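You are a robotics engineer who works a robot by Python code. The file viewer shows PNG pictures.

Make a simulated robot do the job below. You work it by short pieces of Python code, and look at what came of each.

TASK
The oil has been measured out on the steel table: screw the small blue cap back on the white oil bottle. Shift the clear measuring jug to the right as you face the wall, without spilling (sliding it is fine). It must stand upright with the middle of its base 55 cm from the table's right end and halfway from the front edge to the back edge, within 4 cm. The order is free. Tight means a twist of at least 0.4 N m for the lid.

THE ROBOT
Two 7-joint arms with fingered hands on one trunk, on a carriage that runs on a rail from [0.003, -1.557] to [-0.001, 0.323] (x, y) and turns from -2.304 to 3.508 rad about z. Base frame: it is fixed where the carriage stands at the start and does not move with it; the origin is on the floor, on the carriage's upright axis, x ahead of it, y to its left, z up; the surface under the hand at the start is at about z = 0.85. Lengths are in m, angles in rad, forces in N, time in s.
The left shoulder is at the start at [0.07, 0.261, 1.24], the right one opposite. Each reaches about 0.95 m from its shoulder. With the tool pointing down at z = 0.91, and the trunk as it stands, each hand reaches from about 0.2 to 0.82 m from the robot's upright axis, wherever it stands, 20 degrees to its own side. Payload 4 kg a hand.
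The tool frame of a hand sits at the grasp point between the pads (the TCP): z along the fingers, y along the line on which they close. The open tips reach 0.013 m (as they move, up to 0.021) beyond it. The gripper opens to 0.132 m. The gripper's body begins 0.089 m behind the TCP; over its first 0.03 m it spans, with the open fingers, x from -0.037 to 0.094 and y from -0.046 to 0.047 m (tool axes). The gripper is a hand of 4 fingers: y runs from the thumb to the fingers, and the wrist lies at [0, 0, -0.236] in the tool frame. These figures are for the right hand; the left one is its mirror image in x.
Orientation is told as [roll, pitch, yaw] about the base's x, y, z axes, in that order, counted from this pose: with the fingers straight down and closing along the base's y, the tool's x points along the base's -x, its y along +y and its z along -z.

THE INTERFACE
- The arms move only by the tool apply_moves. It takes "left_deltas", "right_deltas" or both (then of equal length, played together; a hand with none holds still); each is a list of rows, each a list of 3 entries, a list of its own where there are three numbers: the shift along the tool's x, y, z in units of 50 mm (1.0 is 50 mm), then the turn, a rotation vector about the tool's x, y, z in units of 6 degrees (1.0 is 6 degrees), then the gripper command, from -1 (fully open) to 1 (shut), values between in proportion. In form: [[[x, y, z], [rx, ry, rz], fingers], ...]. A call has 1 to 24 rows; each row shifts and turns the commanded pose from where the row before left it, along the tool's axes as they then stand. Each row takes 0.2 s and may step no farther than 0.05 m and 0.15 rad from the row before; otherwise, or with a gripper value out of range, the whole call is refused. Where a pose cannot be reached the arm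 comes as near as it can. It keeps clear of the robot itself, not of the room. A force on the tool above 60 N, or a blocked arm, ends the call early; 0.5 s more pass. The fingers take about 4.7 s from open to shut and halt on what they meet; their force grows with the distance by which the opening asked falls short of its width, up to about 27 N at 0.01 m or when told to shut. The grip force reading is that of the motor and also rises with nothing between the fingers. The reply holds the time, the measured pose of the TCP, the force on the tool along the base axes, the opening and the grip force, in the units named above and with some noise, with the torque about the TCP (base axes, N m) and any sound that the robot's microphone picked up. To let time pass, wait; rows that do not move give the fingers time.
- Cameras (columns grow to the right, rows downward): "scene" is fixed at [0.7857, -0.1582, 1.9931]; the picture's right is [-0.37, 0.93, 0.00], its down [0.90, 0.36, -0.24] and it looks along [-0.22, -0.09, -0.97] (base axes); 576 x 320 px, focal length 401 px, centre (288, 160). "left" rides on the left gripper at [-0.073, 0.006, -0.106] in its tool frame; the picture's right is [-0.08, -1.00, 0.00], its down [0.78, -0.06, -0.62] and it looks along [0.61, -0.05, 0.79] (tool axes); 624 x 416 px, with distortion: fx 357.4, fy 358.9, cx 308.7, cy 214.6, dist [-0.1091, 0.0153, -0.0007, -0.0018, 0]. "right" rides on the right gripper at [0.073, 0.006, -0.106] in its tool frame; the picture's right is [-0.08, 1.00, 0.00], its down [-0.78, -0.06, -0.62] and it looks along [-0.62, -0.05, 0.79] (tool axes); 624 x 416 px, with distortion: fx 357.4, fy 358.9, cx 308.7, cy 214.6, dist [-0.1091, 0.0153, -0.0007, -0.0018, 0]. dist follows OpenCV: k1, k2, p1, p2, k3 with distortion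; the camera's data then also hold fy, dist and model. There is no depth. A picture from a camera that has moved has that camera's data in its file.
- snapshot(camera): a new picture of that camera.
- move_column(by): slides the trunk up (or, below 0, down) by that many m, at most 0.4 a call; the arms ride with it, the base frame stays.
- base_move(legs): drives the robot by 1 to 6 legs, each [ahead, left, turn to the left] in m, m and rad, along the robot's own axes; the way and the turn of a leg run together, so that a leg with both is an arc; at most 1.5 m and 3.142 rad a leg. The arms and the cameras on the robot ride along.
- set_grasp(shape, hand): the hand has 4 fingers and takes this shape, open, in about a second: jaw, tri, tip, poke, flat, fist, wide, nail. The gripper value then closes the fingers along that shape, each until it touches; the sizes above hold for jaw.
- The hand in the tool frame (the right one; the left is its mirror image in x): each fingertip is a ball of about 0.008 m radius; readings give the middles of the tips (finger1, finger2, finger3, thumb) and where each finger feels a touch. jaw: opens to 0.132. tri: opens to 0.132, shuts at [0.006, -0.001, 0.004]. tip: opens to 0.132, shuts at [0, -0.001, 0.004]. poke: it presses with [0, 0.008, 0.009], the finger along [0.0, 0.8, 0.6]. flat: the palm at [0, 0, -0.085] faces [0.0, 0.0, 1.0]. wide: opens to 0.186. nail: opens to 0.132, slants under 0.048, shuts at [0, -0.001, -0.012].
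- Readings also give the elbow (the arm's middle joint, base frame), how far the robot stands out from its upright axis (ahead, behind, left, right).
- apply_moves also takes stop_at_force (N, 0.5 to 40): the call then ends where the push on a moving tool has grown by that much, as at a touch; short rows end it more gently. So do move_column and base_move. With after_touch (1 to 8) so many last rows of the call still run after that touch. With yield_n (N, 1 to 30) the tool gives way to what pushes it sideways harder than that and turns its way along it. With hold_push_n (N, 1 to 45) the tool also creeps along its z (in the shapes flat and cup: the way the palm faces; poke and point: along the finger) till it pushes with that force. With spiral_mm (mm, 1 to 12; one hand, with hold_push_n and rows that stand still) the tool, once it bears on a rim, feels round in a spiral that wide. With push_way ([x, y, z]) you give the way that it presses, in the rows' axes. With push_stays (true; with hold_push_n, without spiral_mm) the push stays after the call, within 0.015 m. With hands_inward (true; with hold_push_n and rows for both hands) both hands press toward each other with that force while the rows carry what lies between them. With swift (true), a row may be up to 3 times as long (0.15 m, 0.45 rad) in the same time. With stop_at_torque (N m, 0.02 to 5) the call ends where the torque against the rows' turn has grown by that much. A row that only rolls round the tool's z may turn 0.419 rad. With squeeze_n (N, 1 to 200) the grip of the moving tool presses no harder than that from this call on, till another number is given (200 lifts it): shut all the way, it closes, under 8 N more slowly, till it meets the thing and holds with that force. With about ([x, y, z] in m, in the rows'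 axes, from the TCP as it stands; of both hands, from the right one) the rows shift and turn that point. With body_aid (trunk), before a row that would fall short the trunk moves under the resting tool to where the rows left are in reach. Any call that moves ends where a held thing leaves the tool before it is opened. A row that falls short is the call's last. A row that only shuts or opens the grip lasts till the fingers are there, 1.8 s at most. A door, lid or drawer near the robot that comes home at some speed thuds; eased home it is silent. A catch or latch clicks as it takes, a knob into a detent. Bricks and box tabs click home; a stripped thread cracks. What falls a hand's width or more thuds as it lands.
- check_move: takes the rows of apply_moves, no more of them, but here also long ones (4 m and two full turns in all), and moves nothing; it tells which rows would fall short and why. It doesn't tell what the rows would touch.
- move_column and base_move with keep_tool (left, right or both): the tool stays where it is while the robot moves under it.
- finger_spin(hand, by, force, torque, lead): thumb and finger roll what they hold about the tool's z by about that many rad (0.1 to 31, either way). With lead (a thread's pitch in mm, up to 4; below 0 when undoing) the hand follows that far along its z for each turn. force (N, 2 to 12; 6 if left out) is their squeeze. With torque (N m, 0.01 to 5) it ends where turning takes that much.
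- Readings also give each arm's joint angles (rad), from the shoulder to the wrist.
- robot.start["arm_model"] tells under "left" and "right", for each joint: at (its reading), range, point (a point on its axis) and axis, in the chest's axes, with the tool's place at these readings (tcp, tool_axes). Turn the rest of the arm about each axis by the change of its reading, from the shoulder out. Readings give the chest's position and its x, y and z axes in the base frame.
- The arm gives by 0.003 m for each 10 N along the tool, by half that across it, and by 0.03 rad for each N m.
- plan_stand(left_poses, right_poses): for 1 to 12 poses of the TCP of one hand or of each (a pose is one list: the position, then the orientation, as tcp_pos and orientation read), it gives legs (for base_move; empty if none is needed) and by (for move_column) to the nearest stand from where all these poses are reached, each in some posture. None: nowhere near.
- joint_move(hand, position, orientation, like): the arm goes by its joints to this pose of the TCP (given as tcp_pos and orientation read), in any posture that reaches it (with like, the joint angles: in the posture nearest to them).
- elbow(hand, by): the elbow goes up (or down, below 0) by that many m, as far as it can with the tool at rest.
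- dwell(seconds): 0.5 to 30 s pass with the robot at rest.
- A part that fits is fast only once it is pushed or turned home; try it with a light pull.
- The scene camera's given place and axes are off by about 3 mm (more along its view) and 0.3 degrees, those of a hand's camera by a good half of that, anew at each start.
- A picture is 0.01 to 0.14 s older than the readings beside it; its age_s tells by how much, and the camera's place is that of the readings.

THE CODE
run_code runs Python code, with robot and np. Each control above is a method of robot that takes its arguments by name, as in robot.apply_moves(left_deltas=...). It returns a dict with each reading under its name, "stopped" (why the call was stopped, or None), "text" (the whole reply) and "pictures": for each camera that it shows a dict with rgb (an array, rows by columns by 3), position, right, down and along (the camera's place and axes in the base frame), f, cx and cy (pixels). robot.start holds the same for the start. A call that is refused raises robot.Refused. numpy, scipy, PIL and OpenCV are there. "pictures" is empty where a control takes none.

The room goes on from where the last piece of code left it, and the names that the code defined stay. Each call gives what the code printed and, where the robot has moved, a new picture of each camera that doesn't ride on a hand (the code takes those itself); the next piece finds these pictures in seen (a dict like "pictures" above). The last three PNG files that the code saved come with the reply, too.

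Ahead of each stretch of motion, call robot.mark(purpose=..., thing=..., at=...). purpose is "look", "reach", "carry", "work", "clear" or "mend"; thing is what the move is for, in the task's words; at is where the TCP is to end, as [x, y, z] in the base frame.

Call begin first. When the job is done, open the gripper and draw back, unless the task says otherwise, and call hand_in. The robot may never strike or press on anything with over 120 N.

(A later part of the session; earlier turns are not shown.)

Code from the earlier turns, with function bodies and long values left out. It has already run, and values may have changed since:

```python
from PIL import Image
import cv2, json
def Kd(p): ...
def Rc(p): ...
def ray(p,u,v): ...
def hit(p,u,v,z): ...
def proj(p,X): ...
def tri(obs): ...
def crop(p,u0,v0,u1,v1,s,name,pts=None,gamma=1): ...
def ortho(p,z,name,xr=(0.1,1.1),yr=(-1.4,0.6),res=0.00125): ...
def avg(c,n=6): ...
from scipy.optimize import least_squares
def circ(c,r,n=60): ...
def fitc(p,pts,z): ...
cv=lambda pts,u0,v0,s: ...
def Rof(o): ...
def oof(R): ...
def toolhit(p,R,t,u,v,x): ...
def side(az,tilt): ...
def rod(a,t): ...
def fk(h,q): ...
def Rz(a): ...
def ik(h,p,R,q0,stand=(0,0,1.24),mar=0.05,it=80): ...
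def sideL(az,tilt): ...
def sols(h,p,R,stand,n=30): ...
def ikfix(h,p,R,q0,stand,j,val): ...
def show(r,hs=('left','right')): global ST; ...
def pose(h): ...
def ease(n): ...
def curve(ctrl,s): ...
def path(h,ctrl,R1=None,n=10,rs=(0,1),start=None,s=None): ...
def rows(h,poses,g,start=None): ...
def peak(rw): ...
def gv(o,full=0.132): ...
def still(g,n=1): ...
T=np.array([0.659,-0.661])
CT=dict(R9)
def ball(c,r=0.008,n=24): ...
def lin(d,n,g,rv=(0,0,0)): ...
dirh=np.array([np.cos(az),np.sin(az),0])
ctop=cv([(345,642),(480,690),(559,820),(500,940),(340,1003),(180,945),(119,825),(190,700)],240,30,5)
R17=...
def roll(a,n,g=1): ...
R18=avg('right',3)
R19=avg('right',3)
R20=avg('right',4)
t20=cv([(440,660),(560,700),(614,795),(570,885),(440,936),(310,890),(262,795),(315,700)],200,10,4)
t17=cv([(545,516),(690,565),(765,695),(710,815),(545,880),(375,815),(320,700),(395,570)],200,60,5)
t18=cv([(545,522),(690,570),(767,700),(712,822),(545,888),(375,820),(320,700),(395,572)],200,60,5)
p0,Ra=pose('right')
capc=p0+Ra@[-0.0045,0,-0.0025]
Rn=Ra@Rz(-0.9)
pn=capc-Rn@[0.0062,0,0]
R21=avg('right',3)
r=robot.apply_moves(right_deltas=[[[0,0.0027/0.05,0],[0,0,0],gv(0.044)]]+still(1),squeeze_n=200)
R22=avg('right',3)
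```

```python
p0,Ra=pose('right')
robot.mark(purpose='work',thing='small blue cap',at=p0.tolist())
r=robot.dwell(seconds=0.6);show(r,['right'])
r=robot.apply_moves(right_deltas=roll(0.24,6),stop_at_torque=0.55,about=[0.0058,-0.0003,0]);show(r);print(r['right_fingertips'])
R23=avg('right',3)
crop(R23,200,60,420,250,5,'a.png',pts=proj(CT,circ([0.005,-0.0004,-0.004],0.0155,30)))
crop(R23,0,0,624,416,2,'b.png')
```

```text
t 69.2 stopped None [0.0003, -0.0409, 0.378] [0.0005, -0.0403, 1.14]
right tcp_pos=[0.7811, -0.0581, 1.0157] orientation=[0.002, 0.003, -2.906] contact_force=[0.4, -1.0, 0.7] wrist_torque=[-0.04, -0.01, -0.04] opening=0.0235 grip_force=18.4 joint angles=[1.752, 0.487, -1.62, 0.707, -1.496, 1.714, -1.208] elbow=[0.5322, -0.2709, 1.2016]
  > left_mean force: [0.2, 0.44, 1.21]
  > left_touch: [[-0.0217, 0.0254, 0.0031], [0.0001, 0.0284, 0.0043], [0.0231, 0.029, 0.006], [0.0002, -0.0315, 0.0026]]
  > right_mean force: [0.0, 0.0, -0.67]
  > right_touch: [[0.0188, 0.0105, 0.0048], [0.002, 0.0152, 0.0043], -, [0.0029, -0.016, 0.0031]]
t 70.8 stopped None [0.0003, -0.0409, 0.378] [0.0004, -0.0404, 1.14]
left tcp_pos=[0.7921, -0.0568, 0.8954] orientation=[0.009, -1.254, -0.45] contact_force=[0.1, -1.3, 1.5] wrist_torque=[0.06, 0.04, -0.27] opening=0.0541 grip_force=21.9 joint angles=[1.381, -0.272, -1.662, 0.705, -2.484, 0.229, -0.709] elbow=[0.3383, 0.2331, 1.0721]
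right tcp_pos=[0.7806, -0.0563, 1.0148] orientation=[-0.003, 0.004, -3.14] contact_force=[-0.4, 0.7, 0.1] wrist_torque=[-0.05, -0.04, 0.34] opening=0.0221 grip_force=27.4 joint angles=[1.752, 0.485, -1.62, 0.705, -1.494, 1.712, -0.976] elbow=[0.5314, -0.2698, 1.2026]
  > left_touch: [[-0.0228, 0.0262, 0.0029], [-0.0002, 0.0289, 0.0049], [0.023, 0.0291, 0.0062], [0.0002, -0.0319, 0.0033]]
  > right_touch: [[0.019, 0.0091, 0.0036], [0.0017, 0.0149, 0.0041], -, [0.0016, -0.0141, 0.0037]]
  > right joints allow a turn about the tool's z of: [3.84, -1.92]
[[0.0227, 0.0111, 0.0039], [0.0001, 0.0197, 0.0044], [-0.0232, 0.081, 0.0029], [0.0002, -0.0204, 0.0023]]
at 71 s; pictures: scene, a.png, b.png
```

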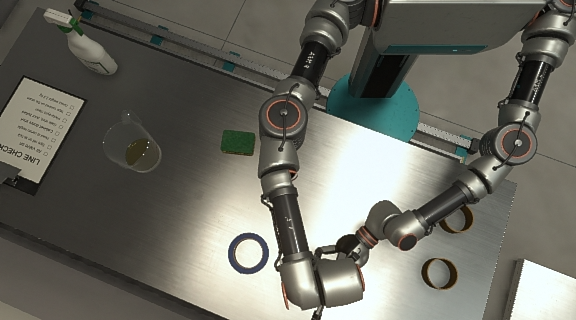

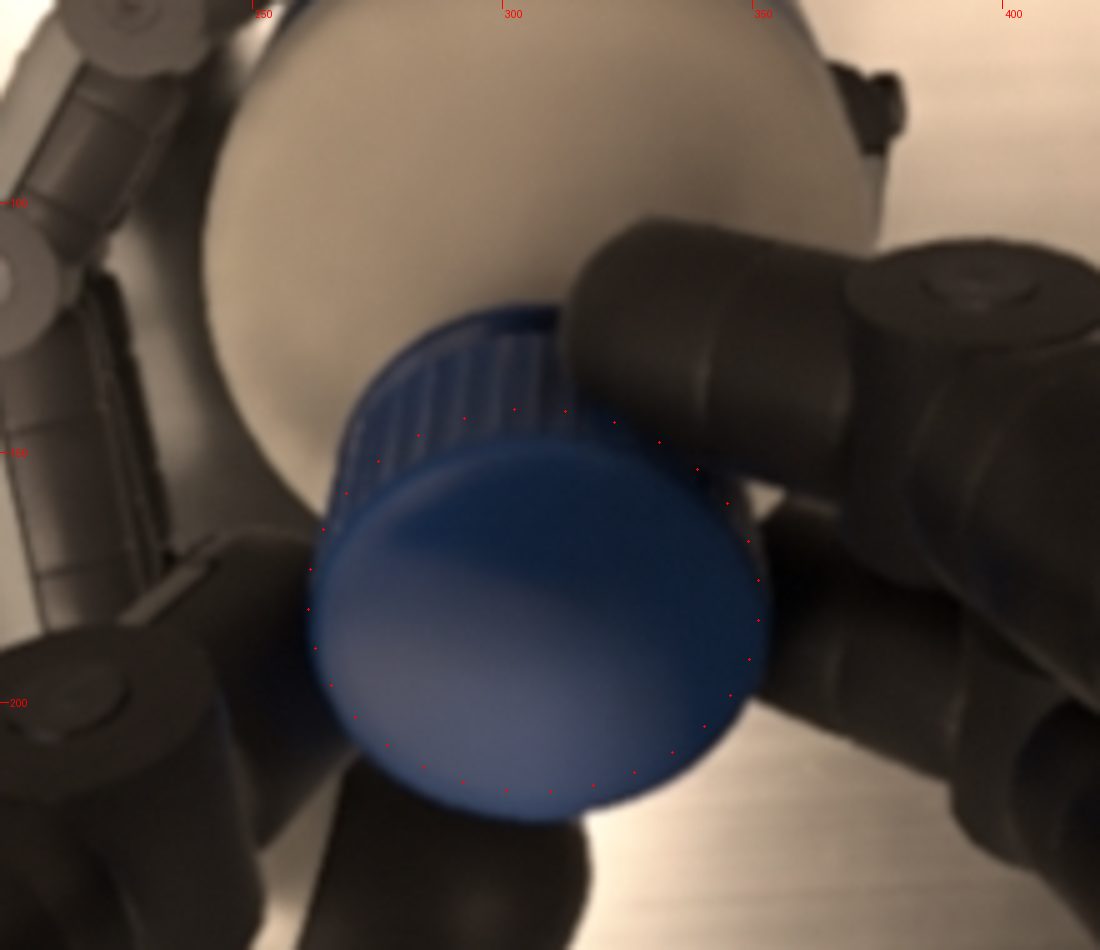

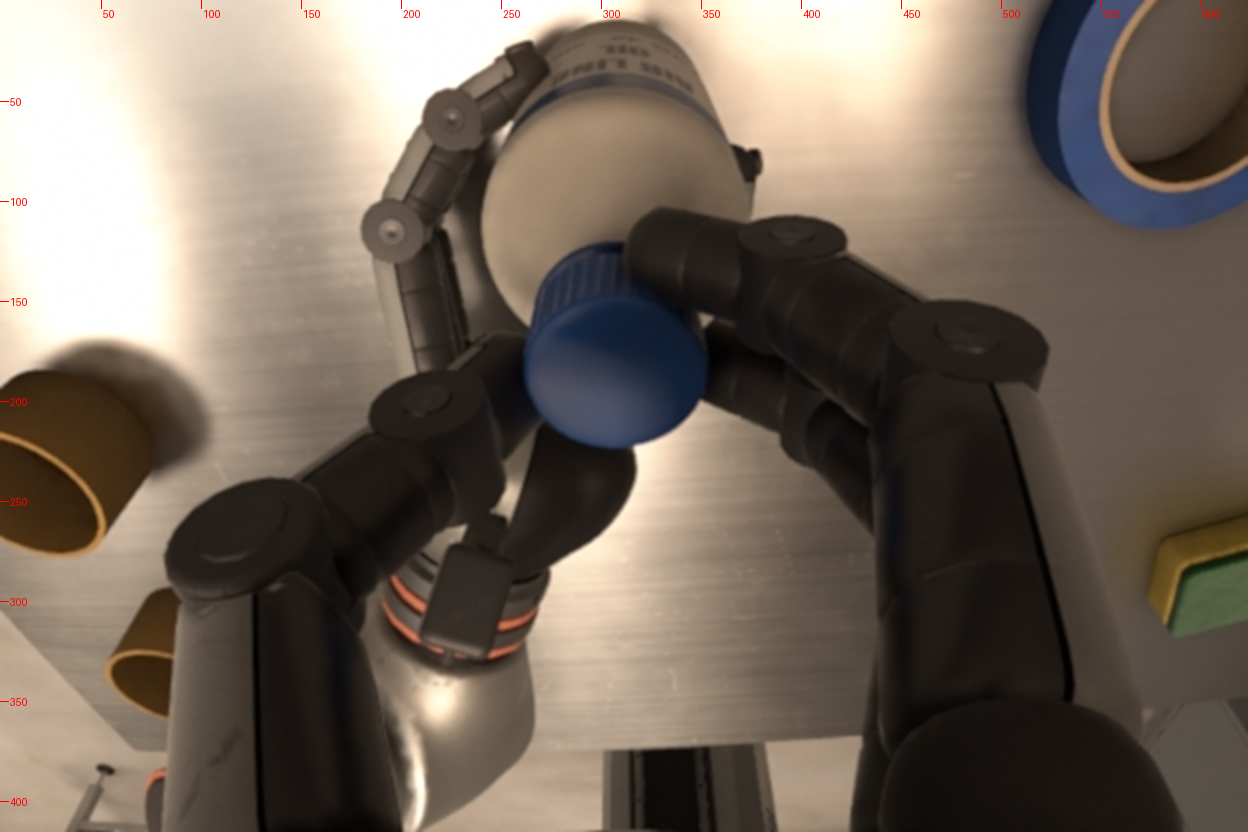

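```python
t22=cv([(535,415),(690,468),(770,600),(710,740),(535,800),(365,740),(303,600),(375,470)],200,60,5)
t23=cv([(535,437),(690,490),(772,625),(712,765),(535,824),(368,762),(308,625),(378,495)],200,60,5)
t21=cv([(575,410),(725,462),(799,590),(742,735),(570,796),(405,735),(345,595),(420,462)],200,60,5)
t19=cv([(555,652),(700,695),(769,800),(720,905),(395,905),(342,805),(410,698)],200,60,5)
def capfit(t):
    s=least_squares(lambda q:np.linalg.norm(np.array([hit(CT,u,v,q[2])[:2] for u,v in t])-q[:2],axis=1)-0.0156,[0,0,-0.004]);return s.x
def unwrap(p,cc,yaw_,r=0.0156,zs=np.linspace(0.0,0.018,60),lo=-150,hi=150):
    a=np.radians(np.arange(lo,hi,0.2))  # base azimuth
    th=(np.pi+yaw_)-a  # tool azimuth
    A,Z=np.meshgrid(th,zs)
    X=np.stack([cc[0]+r*np.cos(A).ravel(),cc[1]+r*np.sin(A).ravel(),cc[2]+Z.ravel()],1)
    uv=proj(CT,X).astype(np.float32)
    im=cv2.remap(p['rgb'],uv[:,0].reshape(A.shape),uv[:,1].reshape(A.shape),cv2.INTER_CUBIC).astype(float)[...,0]
    im=np.clip(128+400*(im/cv2.GaussianBlur(im,(0,0),sigmaX=25,sigmaY=1)-1),0,255)
    im[np.cos(A)<0.35]=0
    return im.astype(np.uint8)
out=[]
for p,t,y in [(R18,t18,2.935),(R19,t19,2.48),(R20,t20,2.478),(R21,t21,-2.904),(R22,t22,-2.906),(R23,t23,-3.14)]:
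    cc=capfit(t);print(cc);out.append(unwrap(p,cc,y));out.append(np.zeros((6,1500),np.uint8))
Image.fromarray(np.vstack(out)).resize((1500,792)).save('a.png')
```

```text
[-0.0022 -0.0003 -0.0063]
[-0.0139 -0.0002 -0.0034]
[-0.0065 -0.0004 -0.0054]
[ 0.0047  0.0023 -0.0044]
[ 0.0055 -0.0002 -0.0058]
[ 0.0044 -0.     -0.0071]
at 71 s; pictures: a.png
```

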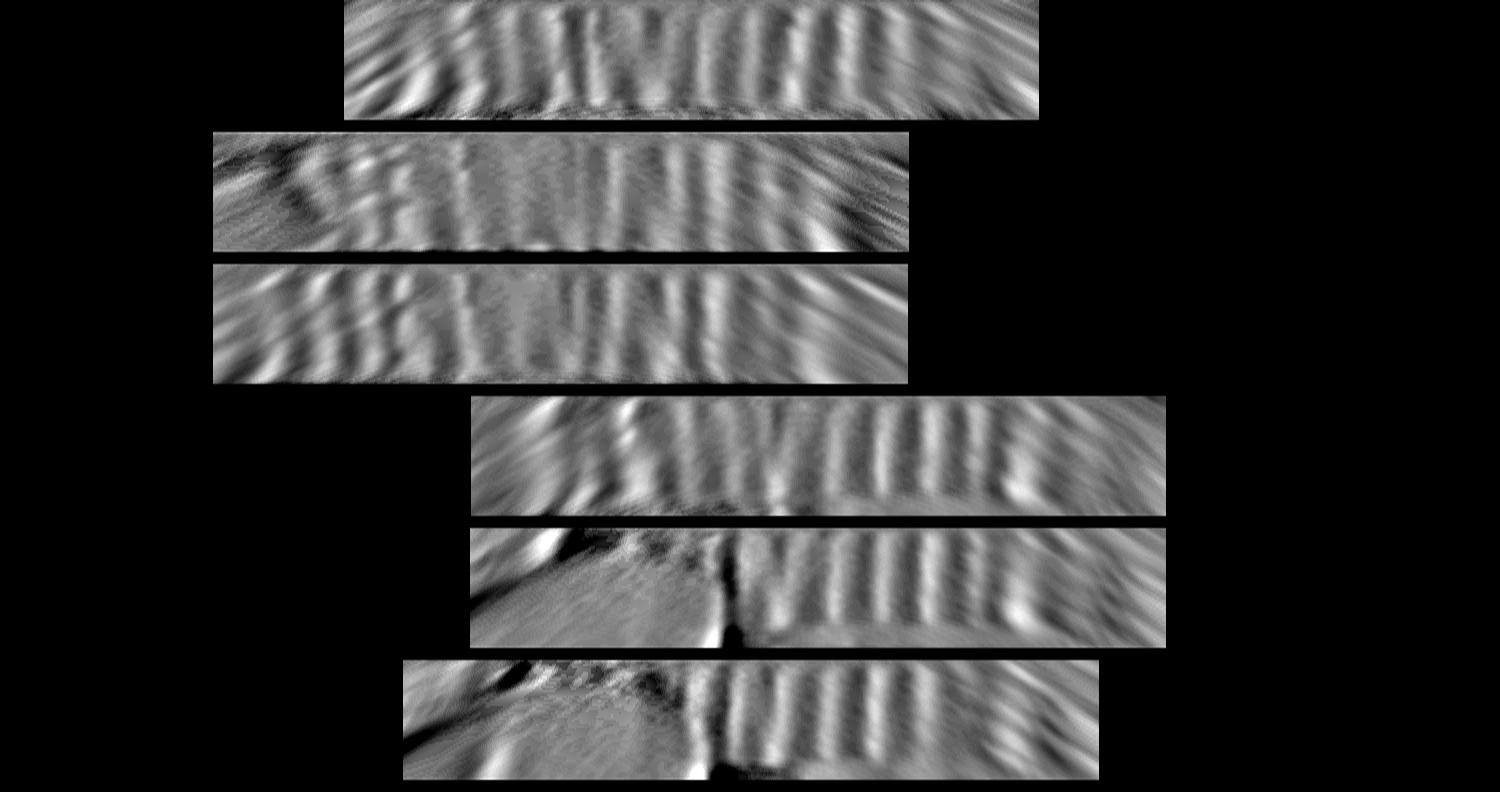

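```python
for i in range(4):
    r=robot.dwell(seconds=0.5);ST=r
    print(r['time_s'],r['right_wrist_torque'],r['left_wrist_torque'],r['right_mean force'],r['left_mean force'],r['right_grip_force'],r['left_orientation'],r['right_orientation'])
```

```text
71.3 [-0.04, -0.03, 0.31] [0.11, 0.04, -0.31] [0.12, 0.71, -0.42] [0.69, -1.18, 1.39] 27.3 [0.009, -1.254, -0.449] [-0.003, 0.003, -3.137]
71.8 [-0.01, -0.02, 0.33] [0.1, 0.0, -0.28] [0.37, 0.72, 0.27] [0.72, -1.15, 1.67] 27.7 [0.009, -1.254, -0.449] [-0.003, 0.003, -3.137]
72.3 [-0.07, -0.03, 0.31] [0.13, 0.06, -0.31] [0.11, 0.66, 0.28] [0.9, -0.92, 1.58] 27.0 [0.009, -1.254, -0.449] [-0.003, 0.003, -3.137]
72.8 [-0.01, -0.05, 0.33] [0.08, 0.05, -0.31] [0.16, 0.47, 0.25] [0.88, -1.28, 1.84] 27.4 [0.009, -1.254, -0.449] [-0.003, 0.003, -3.137]
at 73 s; pictures: scene
```

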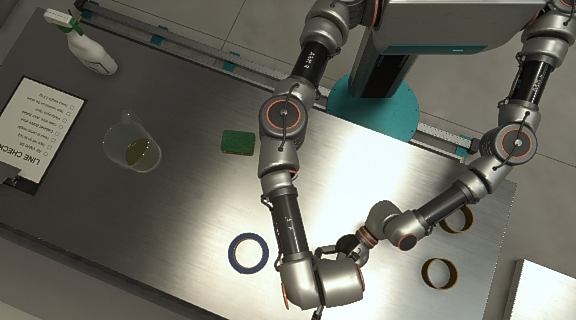

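```python
r=robot.apply_moves(right_deltas=roll(0.085,3),stop_at_torque=0.3,about=[0.005,0,0]);show(r);print(r['right_fingertips'])
R24=avg('right',3)
crop(R24,200,60,420,250,5,'a.png',pts=t23)
c23=capfit(t23)
Image.fromarray(np.vstack([unwrap(R23,c23,-3.137),unwrap(R24,c23,r['right_orientation'][2])])).resize((1500,300)).save('b.png')
```

```text
t 73.8 stopped None [0.0003, -0.0409, 0.378] [0.0003, -0.0404, 1.14]
left tcp_pos=[0.7916, -0.0567, 0.8956] orientation=[0.011, -1.253, -0.454] contact_force=[1.2, -0.6, 1.8] wrist_torque=[0.1, 0.06, -0.43] opening=0.0542 grip_force=21.8 joint angles=[1.384, -0.271, -1.669, 0.707, -2.473, 0.223, -0.712] elbow=[0.3362, 0.2337, 1.072]
right tcp_pos=[0.7802, -0.0559, 1.0147] orientation=[-0.001, 0.006, 3.061] contact_force=[0.6, 0.6, 0.2] wrist_torque=[-0.06, -0.02, 0.42] opening=0.022 grip_force=27.0 joint angles=[1.752, 0.483, -1.621, 0.707, -1.496, 1.712, -0.888] elbow=[0.53, -0.269, 1.2049]
  > left_touch: [[-0.0227, 0.0264, 0.0032], [0.0003, 0.0297, 0.0054], [0.0226, 0.0286, 0.0061], [-0.0003, -0.0328, 0.0029]]
  > right_touch: [[0.0192, 0.0092, 0.004], [0.0009, 0.0159, 0.004], -, [0.0013, -0.0138, 0.0026]]
  > right joints allow a turn about the tool's z of: [3.84, -2.094]
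[[0.0231, 0.0103, 0.0043], [0.0005, 0.0212, 0.0033], [-0.0232, 0.081, 0.0029], [0.0002, -0.0204, 0.0023]]
at 74 s; pictures: scene, a.png, b.png
```

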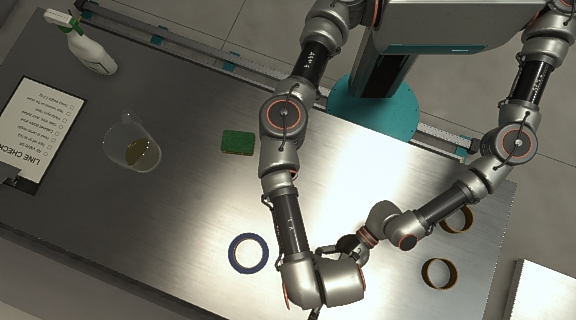

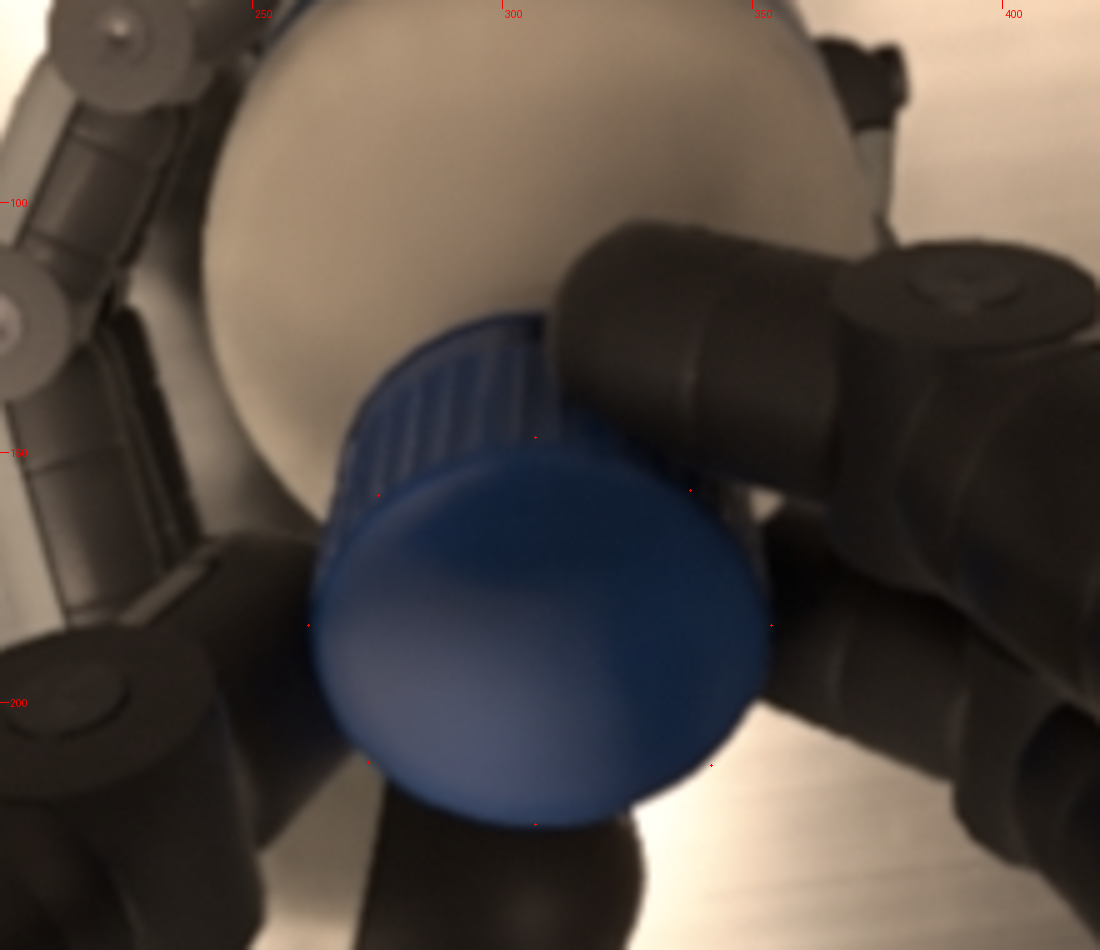

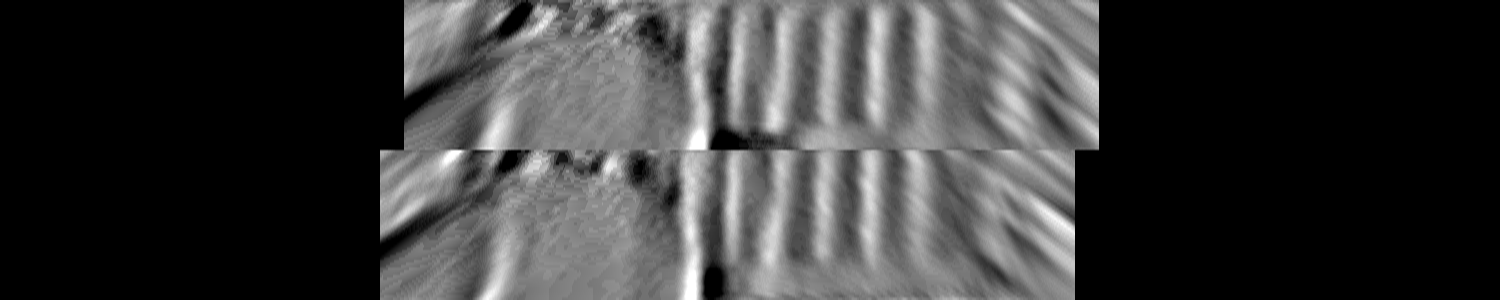

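```python
r=robot.apply_moves(right_deltas=roll(0.10,3),stop_at_torque=0.25,about=[0.0045,0,0]);show(r);print(r['right_fingertips'])
R25=avg('right',3)
crop(R25,200,60,420,250,5,'a.png',pts=t23)
Image.fromarray(np.vstack([unwrap(R23,c23,-3.137),unwrap(R24,c23,3.061),unwrap(R25,c23,r['right_orientation'][2])])).resize((1500,450)).save('b.png')
crop(R25,0,0,624,416,2,'c.png')
```

```text
t 74.7 stopped None [0.0003, -0.0409, 0.378] [0.0003, -0.0405, 1.14]
left tcp_pos=[0.7902, -0.0564, 0.8946] orientation=[0.008, -1.254, -0.457] contact_force=[1.1, -0.6, 1.9] wrist_torque=[0.09, 0.08, -0.59] opening=0.0542 grip_force=21.8 joint angles=[1.386, -0.271, -1.677, 0.705, -2.463, 0.218, -0.714] elbow=[0.3362, 0.2337, 1.072]
right tcp_pos=[0.7828, -0.0553, 1.0158] orientation=[-0.004, 0.001, 2.964] contact_force=[-0.1, 0.5, 0.1] wrist_torque=[-0.05, 0.01, 0.59] opening=0.022 grip_force=27.2 joint angles=[1.751, 0.48, -1.62, 0.698, -1.494, 1.712, -0.796] elbow=[0.5314, -0.2652, 1.1997]
  > left_touch: [[-0.0214, 0.0261, 0.0027], [0.0, 0.0289, 0.0057], [0.0229, 0.0287, 0.006], [0.0001, -0.0326, 0.0034]]
  > right_touch: [[0.0182, 0.0072, 0.0044], [0.0, 0.0157, 0.0042], -, [0.0022, -0.0145, 0.003]]
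  > right joints allow a turn about the tool's z of: [3.665, -2.094]
[[0.0231, 0.0103, 0.0043], [0.0005, 0.0212, 0.0033], [-0.0232, 0.081, 0.0029], [0.0002, -0.0204, 0.0023]]
at 75 s; pictures: scene, a.png, b.png, c.png
```

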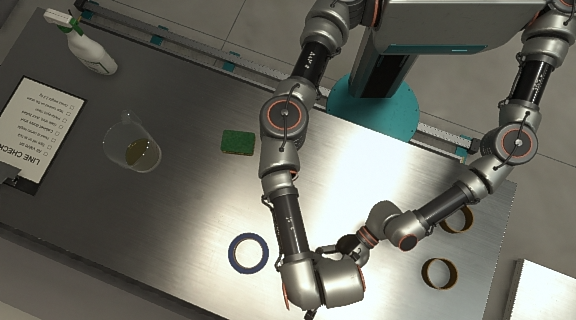

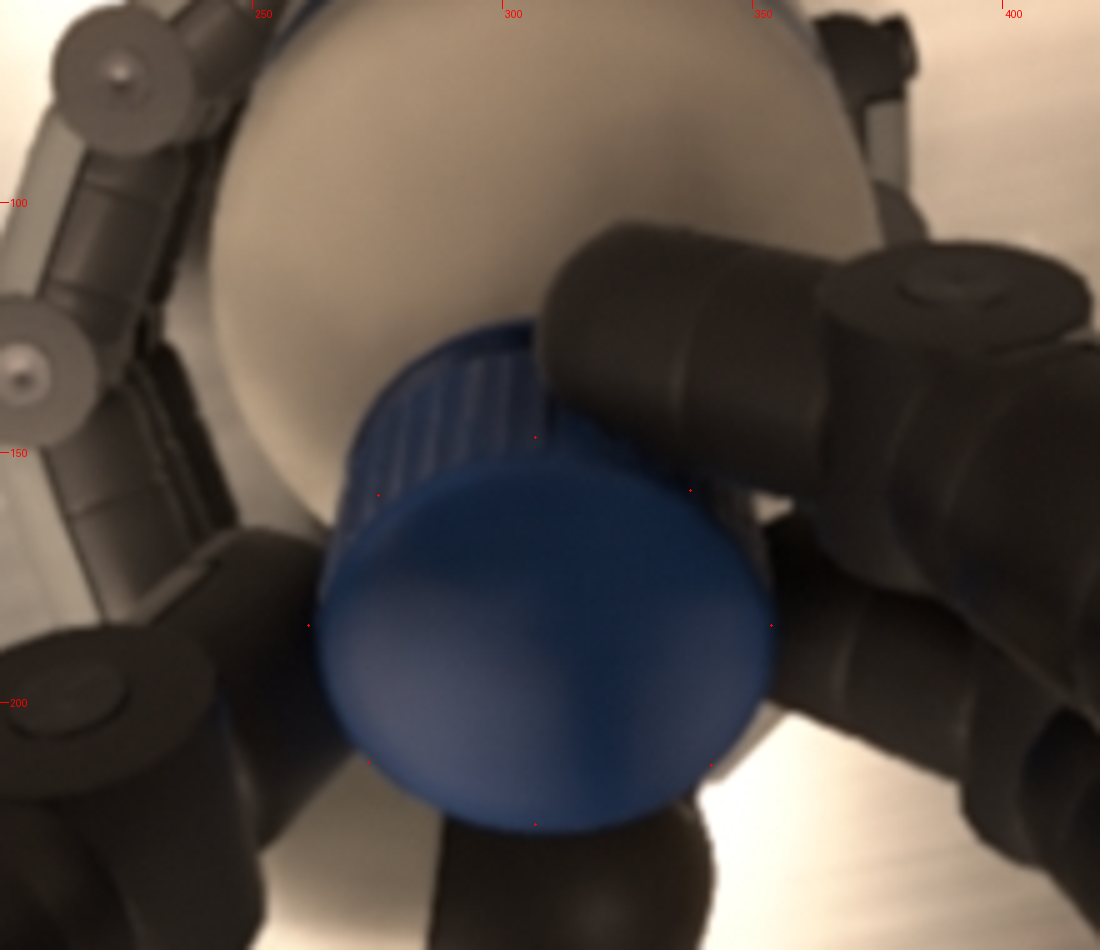

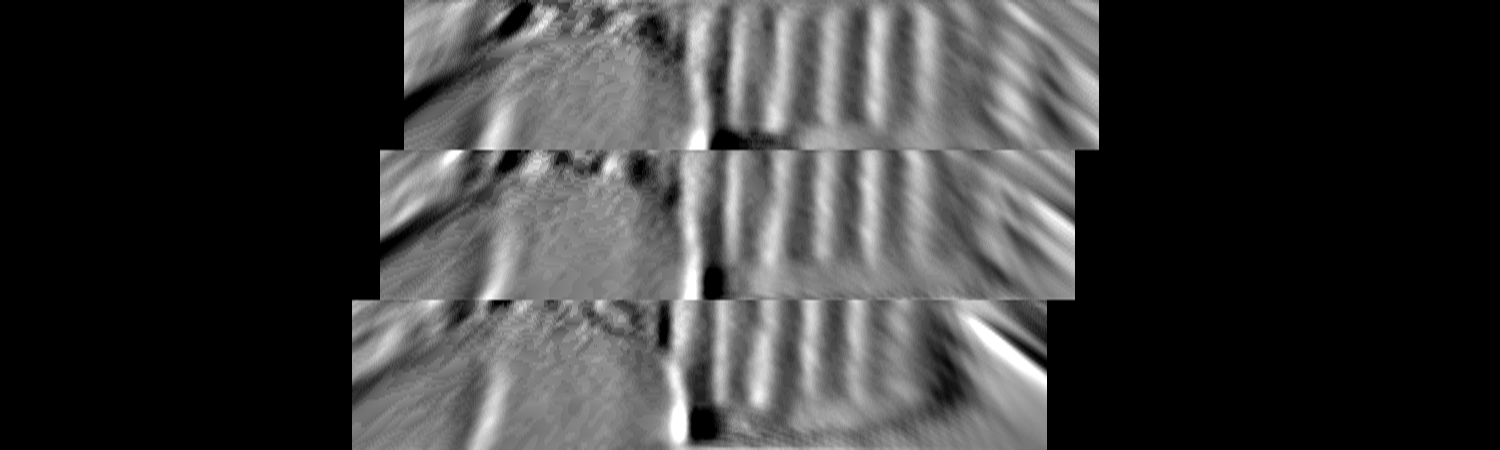

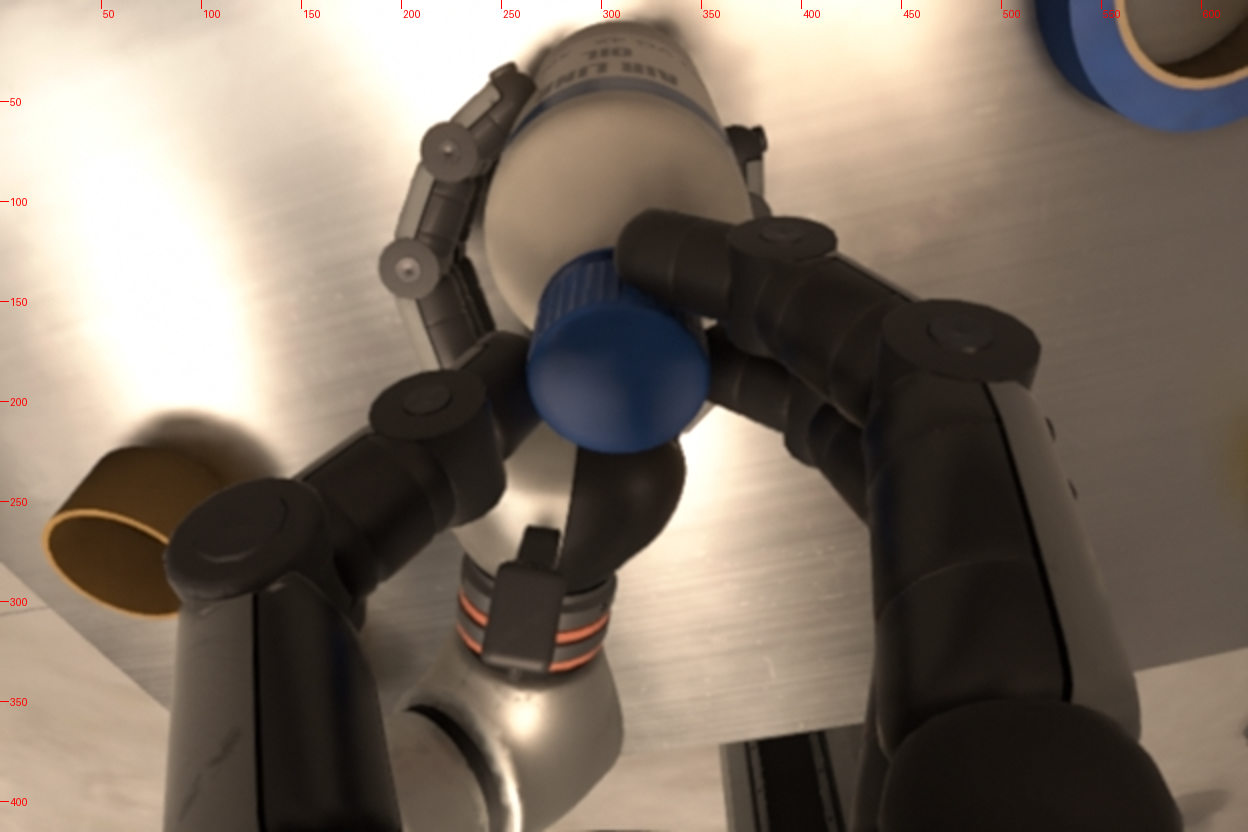

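```python
robot.mark(purpose='clear',thing='small blue cap',at=[0.62,-0.26,1.12])
r=robot.apply_moves(right_deltas=still(gv(0.056)));show(r)
robot.mark(purpose='clear',thing='white oil bottle',at=[0.62,0.05,1.0])
r=robot.apply_moves(left_deltas=still(gv(0.10)));show(r);print(r['left_fingertips'],r['right_fingertips'])
R26=avg('right',3)
crop(R26,0,0,624,416,2,'a.png')
pl,Rl=pose('left');pr,Rr=pose('right')
pL=path('left',[pl-0.06*dirh+[0,0,0.004],pl-0.13*dirh+[0,0,0.025],[0.61,0.05,1.0]],sideL(np.radians(-24),np.radians(40)),14)
pR=path('right',[pr+[0,0,0.035],pr+[-0.02,-0.02,0.075],[0.62,-0.26,1.12]],None,14)
rwL=rows('left',pL,-1);rwR=rows('right',pR,-1);print(peak(rwL),peak(rwR))
print(robot.check_move(left_deltas=rwL,right_deltas=rwR)['text'])
```

```text
t 76.0 stopped None [0.0003, -0.0409, 0.378] [-0.0, -0.0402, 1.14]
left tcp_pos=[0.7911, -0.0555, 0.8944] orientation=[0.002, -1.25, -0.434] contact_force=[-0.2, 1.4, 3.1] wrist_torque=[0.05, 0.13, 0.0] opening=0.0549 grip_force=22.4 joint angles=[1.377, -0.272, -1.653, 0.707, -2.492, 0.241, -0.705] elbow=[0.3354, 0.2349, 1.0704]
right tcp_pos=[0.7815, -0.055, 1.0159] orientation=[-0.003, 0.005, 2.951] contact_force=[0.7, -0.1, 0.5] wrist_torque=[-0.02, -0.04, 0.01] opening=0.0564 grip_force=0.0 joint angles=[1.752, 0.48, -1.62, 0.7, -1.494, 1.712, -0.784] elbow=[0.5281, -0.2677, 1.2005]
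  > left_mean force: [-0.62, 0.43, 2.8]
  > left_touch: [[-0.0218, 0.0262, 0.0033], [-0.0002, 0.0279, 0.004], [0.0234, 0.0277, 0.0063], [-0.0002, -0.034, 0.0029]]
  > right_mean force: [0.37, 0.24, 0.16]
  > right joints allow a turn about the tool's z of: [3.665, -2.094]
t 77.8 stopped None [0.0003, -0.0409, 0.378] [0.0004, -0.0404, 1.14]
left tcp_pos=[0.7921, -0.0568, 0.8946] orientation=[0.001, -1.253, -0.435] contact_force=[0.0, 0.7, 0.4] wrist_torque=[-0.02, 0.01, 0.05] opening=0.0978 grip_force=0.0 joint angles=[1.372, -0.274, -1.644, 0.703, -2.508, 0.237, -0.702] elbow=[0.3349, 0.2302, 1.0723]
right tcp_pos=[0.7818, -0.0551, 1.0156] orientation=[-0.003, 0.005, 2.951] contact_force=[-0.1, -0.6, 0.4] wrist_torque=[0.0, 0.01, 0.03] opening=0.0561 grip_force=0.0 joint angles=[1.752, 0.48, -1.62, 0.7, -1.494, 1.712, -0.784] elbow=[0.5281, -0.2677, 1.2005]
  > left_mean force: [-0.14, 0.2, 0.74]
  > right_mean force: [0.27, 0.0, 0.16]
  > left joints allow a turn about the tool's z of: [3.316, -1.92]
[[-0.0226, 0.0581, 0.0052], [0.0007, 0.058, 0.0048], [0.0228, 0.0579, 0.0047], [-0.0006, -0.0602, 0.0026]] [[0.0232, 0.0355, 0.005], [0.0003, 0.0363, 0.0048], [-0.0231, 0.1019, -0.0122], [-0.0003, -0.0364, 0.0029]]
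(np.float64(0.0269), np.float64(0.042)) (np.float64(0.0332), np.float64(0.0))
every row is in reach
left fingertips at the last pose, as now bent (base frame): [[0.651, 0.096, 1.014], [0.637, 0.102, 0.996], [0.624, 0.107, 0.978], [0.588, -0.006, 0.997]]
right fingertips at the last pose, as now bent (base frame): [[0.636, -0.301, 1.116], [0.613, -0.296, 1.115], [0.578, -0.357, 1.132], [0.627, -0.225, 1.118]]
at 78 s; pictures: scene, a.png
```

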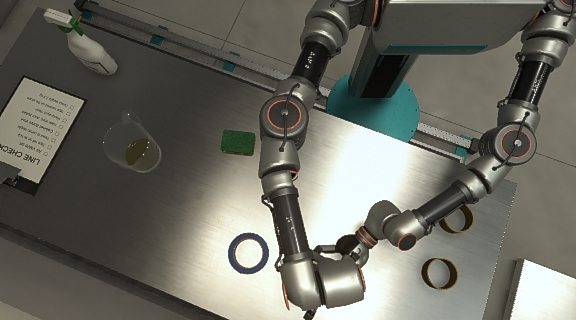

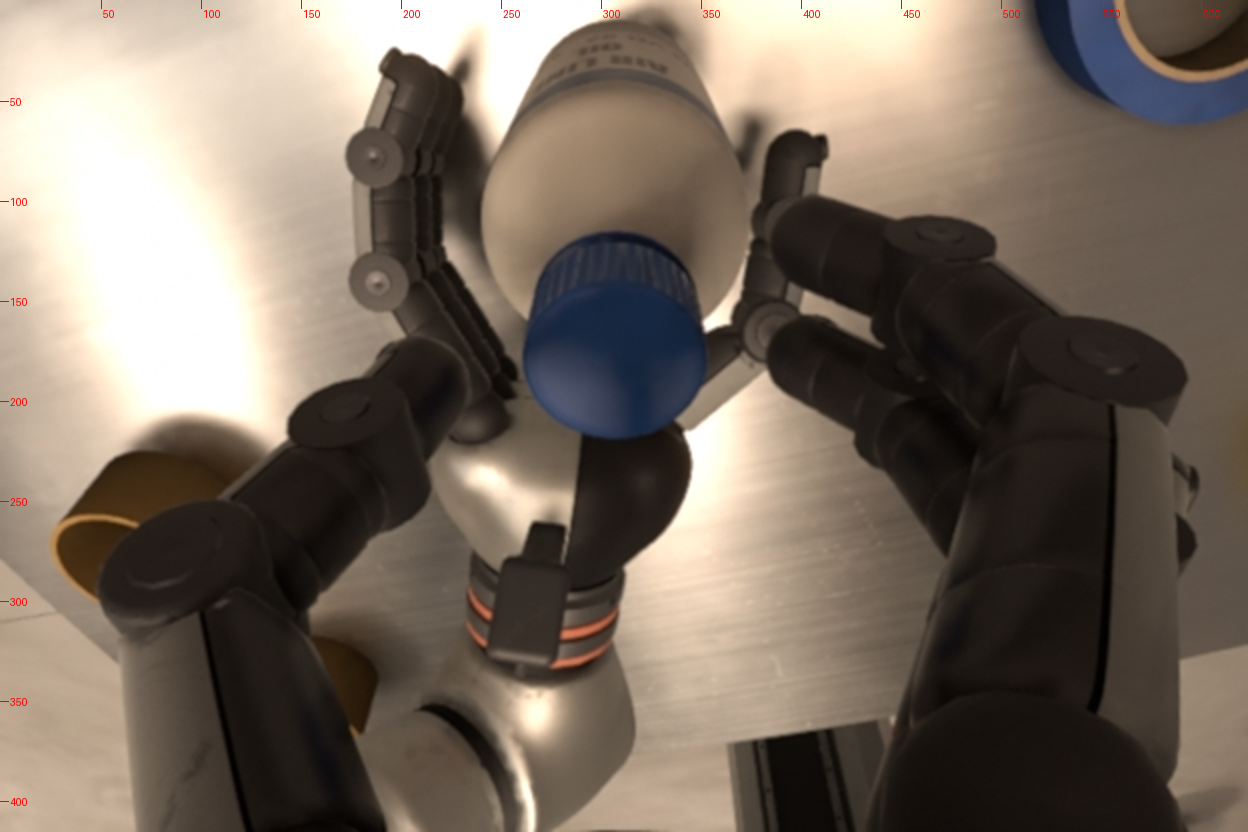

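```python
robot.mark(purpose='clear',thing='white oil bottle',at=[0.61,0.05,1.0])
r=robot.apply_moves(left_deltas=rwL,right_deltas=rwR);show(r)
S9=avg('scene')
ortho(S9,0.85,'a.png')
crop(S9,90,100,180,185,11,'b.png',pts=proj(S9,circ([T[0]+0.010,T[1]+0.003,0.85],0.051,30)),gamma=0.7)
crop(S9,295,255,355,310,12,'c.png')
```

```text
t 81.1 stopped None [0.0003, -0.0409, 0.378] [0.0005, -0.0404, 1.1403]
left tcp_pos=[0.6117, 0.0497, 0.999] orientation=[0.001, -0.878, -0.417] contact_force=[0.1, 0.4, 0.4] wrist_torque=[0.0, 0.02, -0.01] opening=0.1314 grip_force=0.1 joint angles=[1.672, 0.237, -1.574, 1.63, -2.061, 0.899, -0.761] elbow=[0.2884, 0.4165, 1.175]
right tcp_pos=[0.6209, -0.2598, 1.1197] orientation=[-0.003, 0.005, 2.951] contact_force=[0.0, -0.3, -0.3] wrist_torque=[0.02, -0.01, 0.03] opening=0.132 grip_force=0.1 joint angles=[2.07, 1.145, -1.644, 1.529, -1.374, 1.953, -0.588] elbow=[0.4312, -0.5014, 1.2279]
  > left joints allow a turn about the tool's z of: [3.491, -4.712]
  > right joints allow a turn about the tool's z of: [3.491, -2.443]
at 81 s; pictures: scene, a.png, b.png, c.png
```

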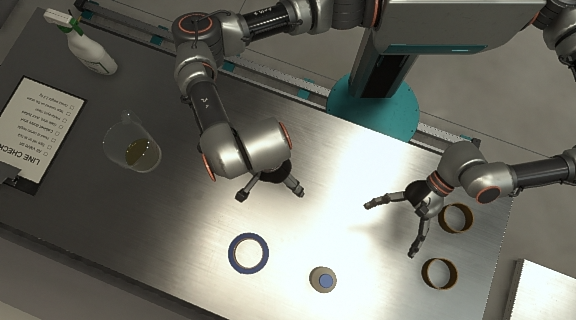

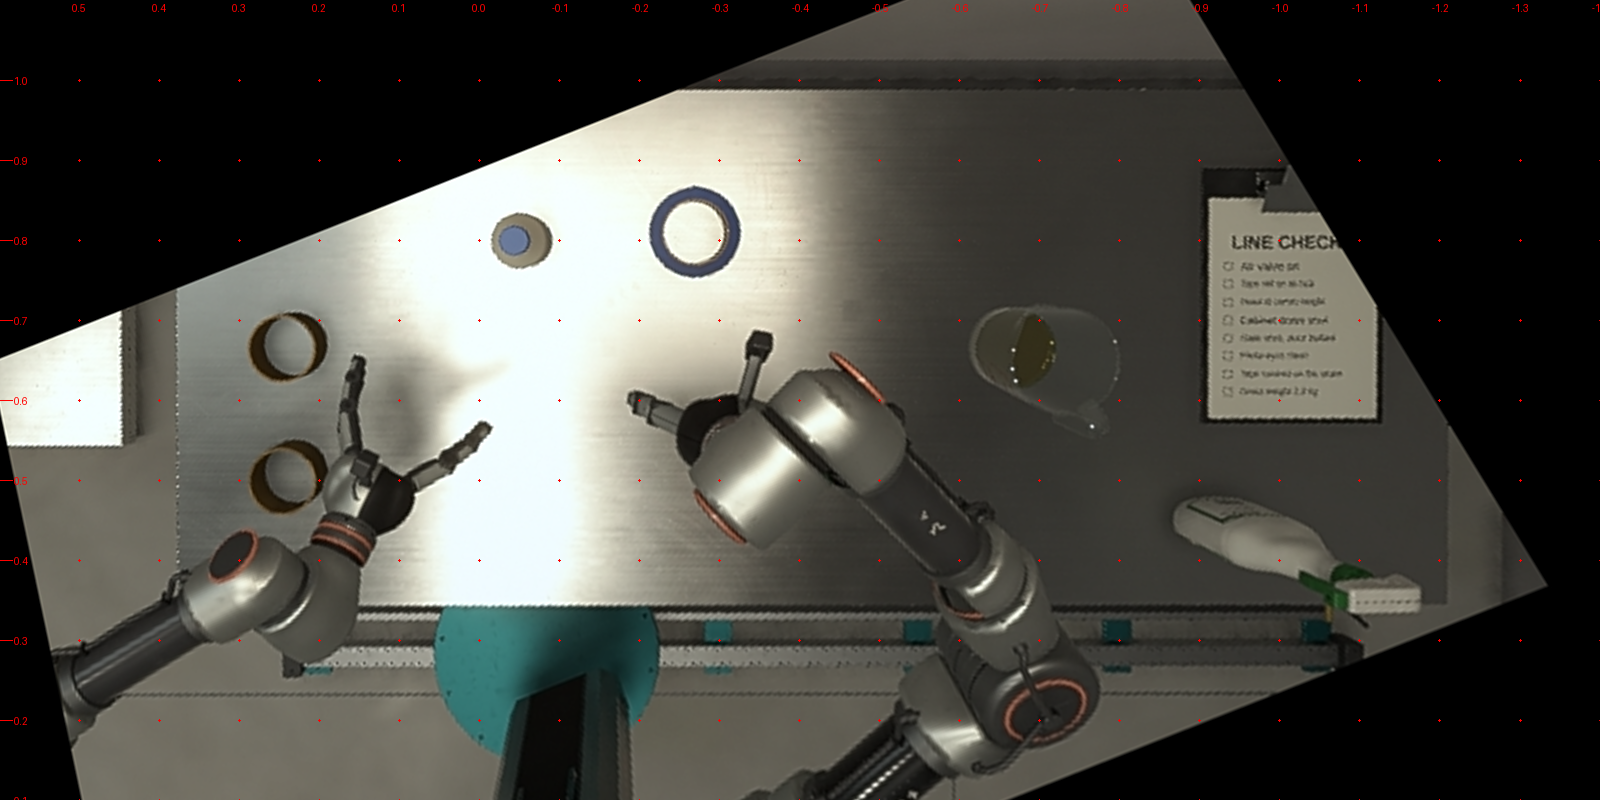

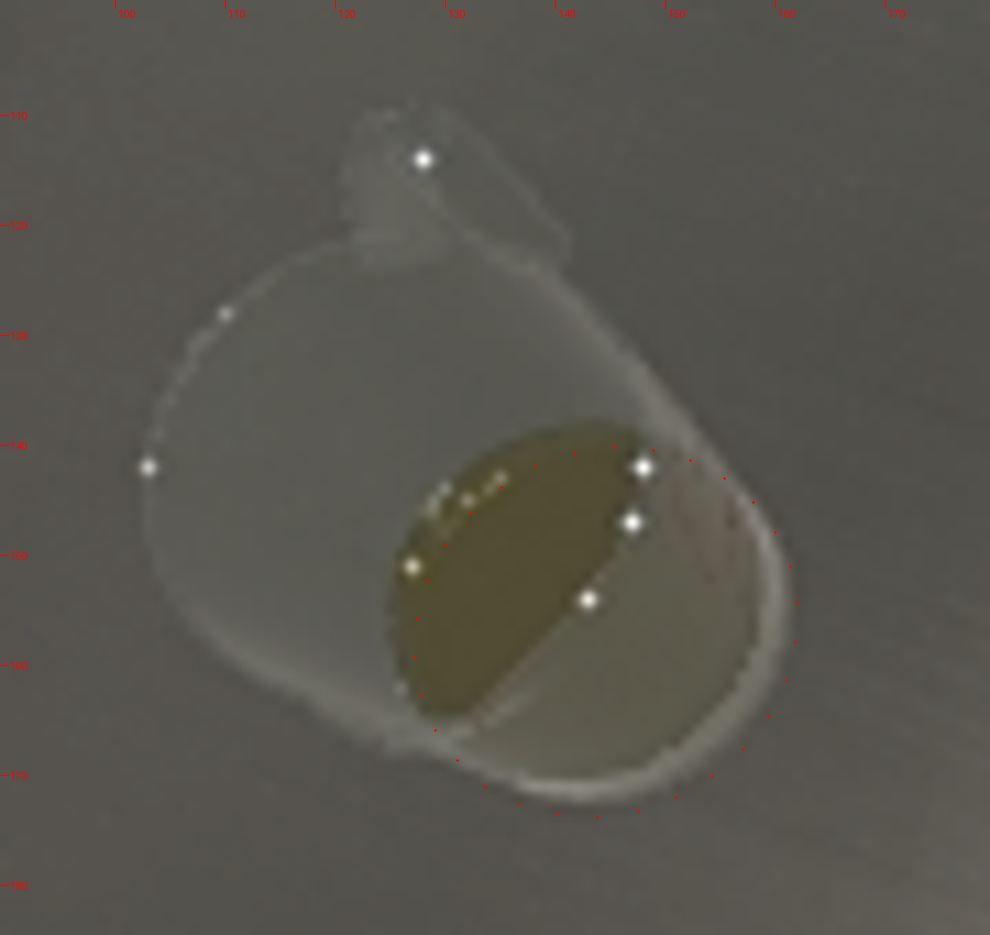

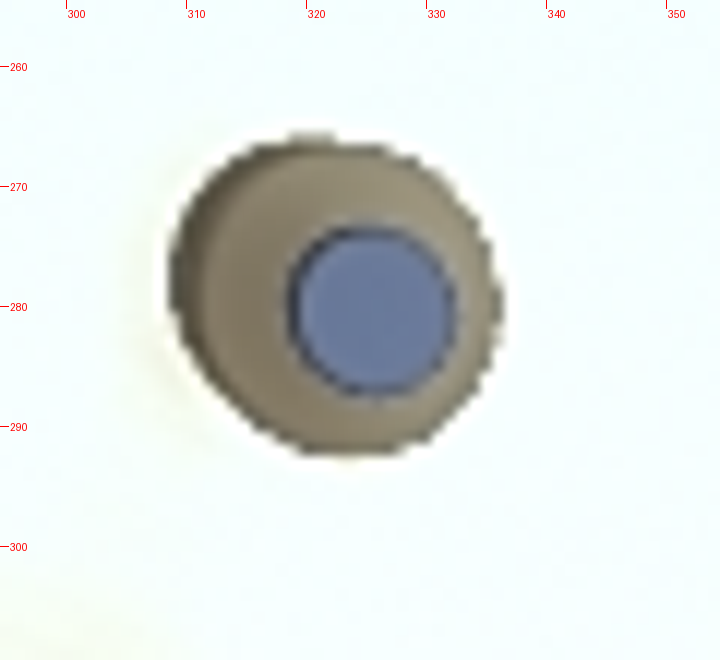

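Request:
hand_in()

```text
Handed in.
```

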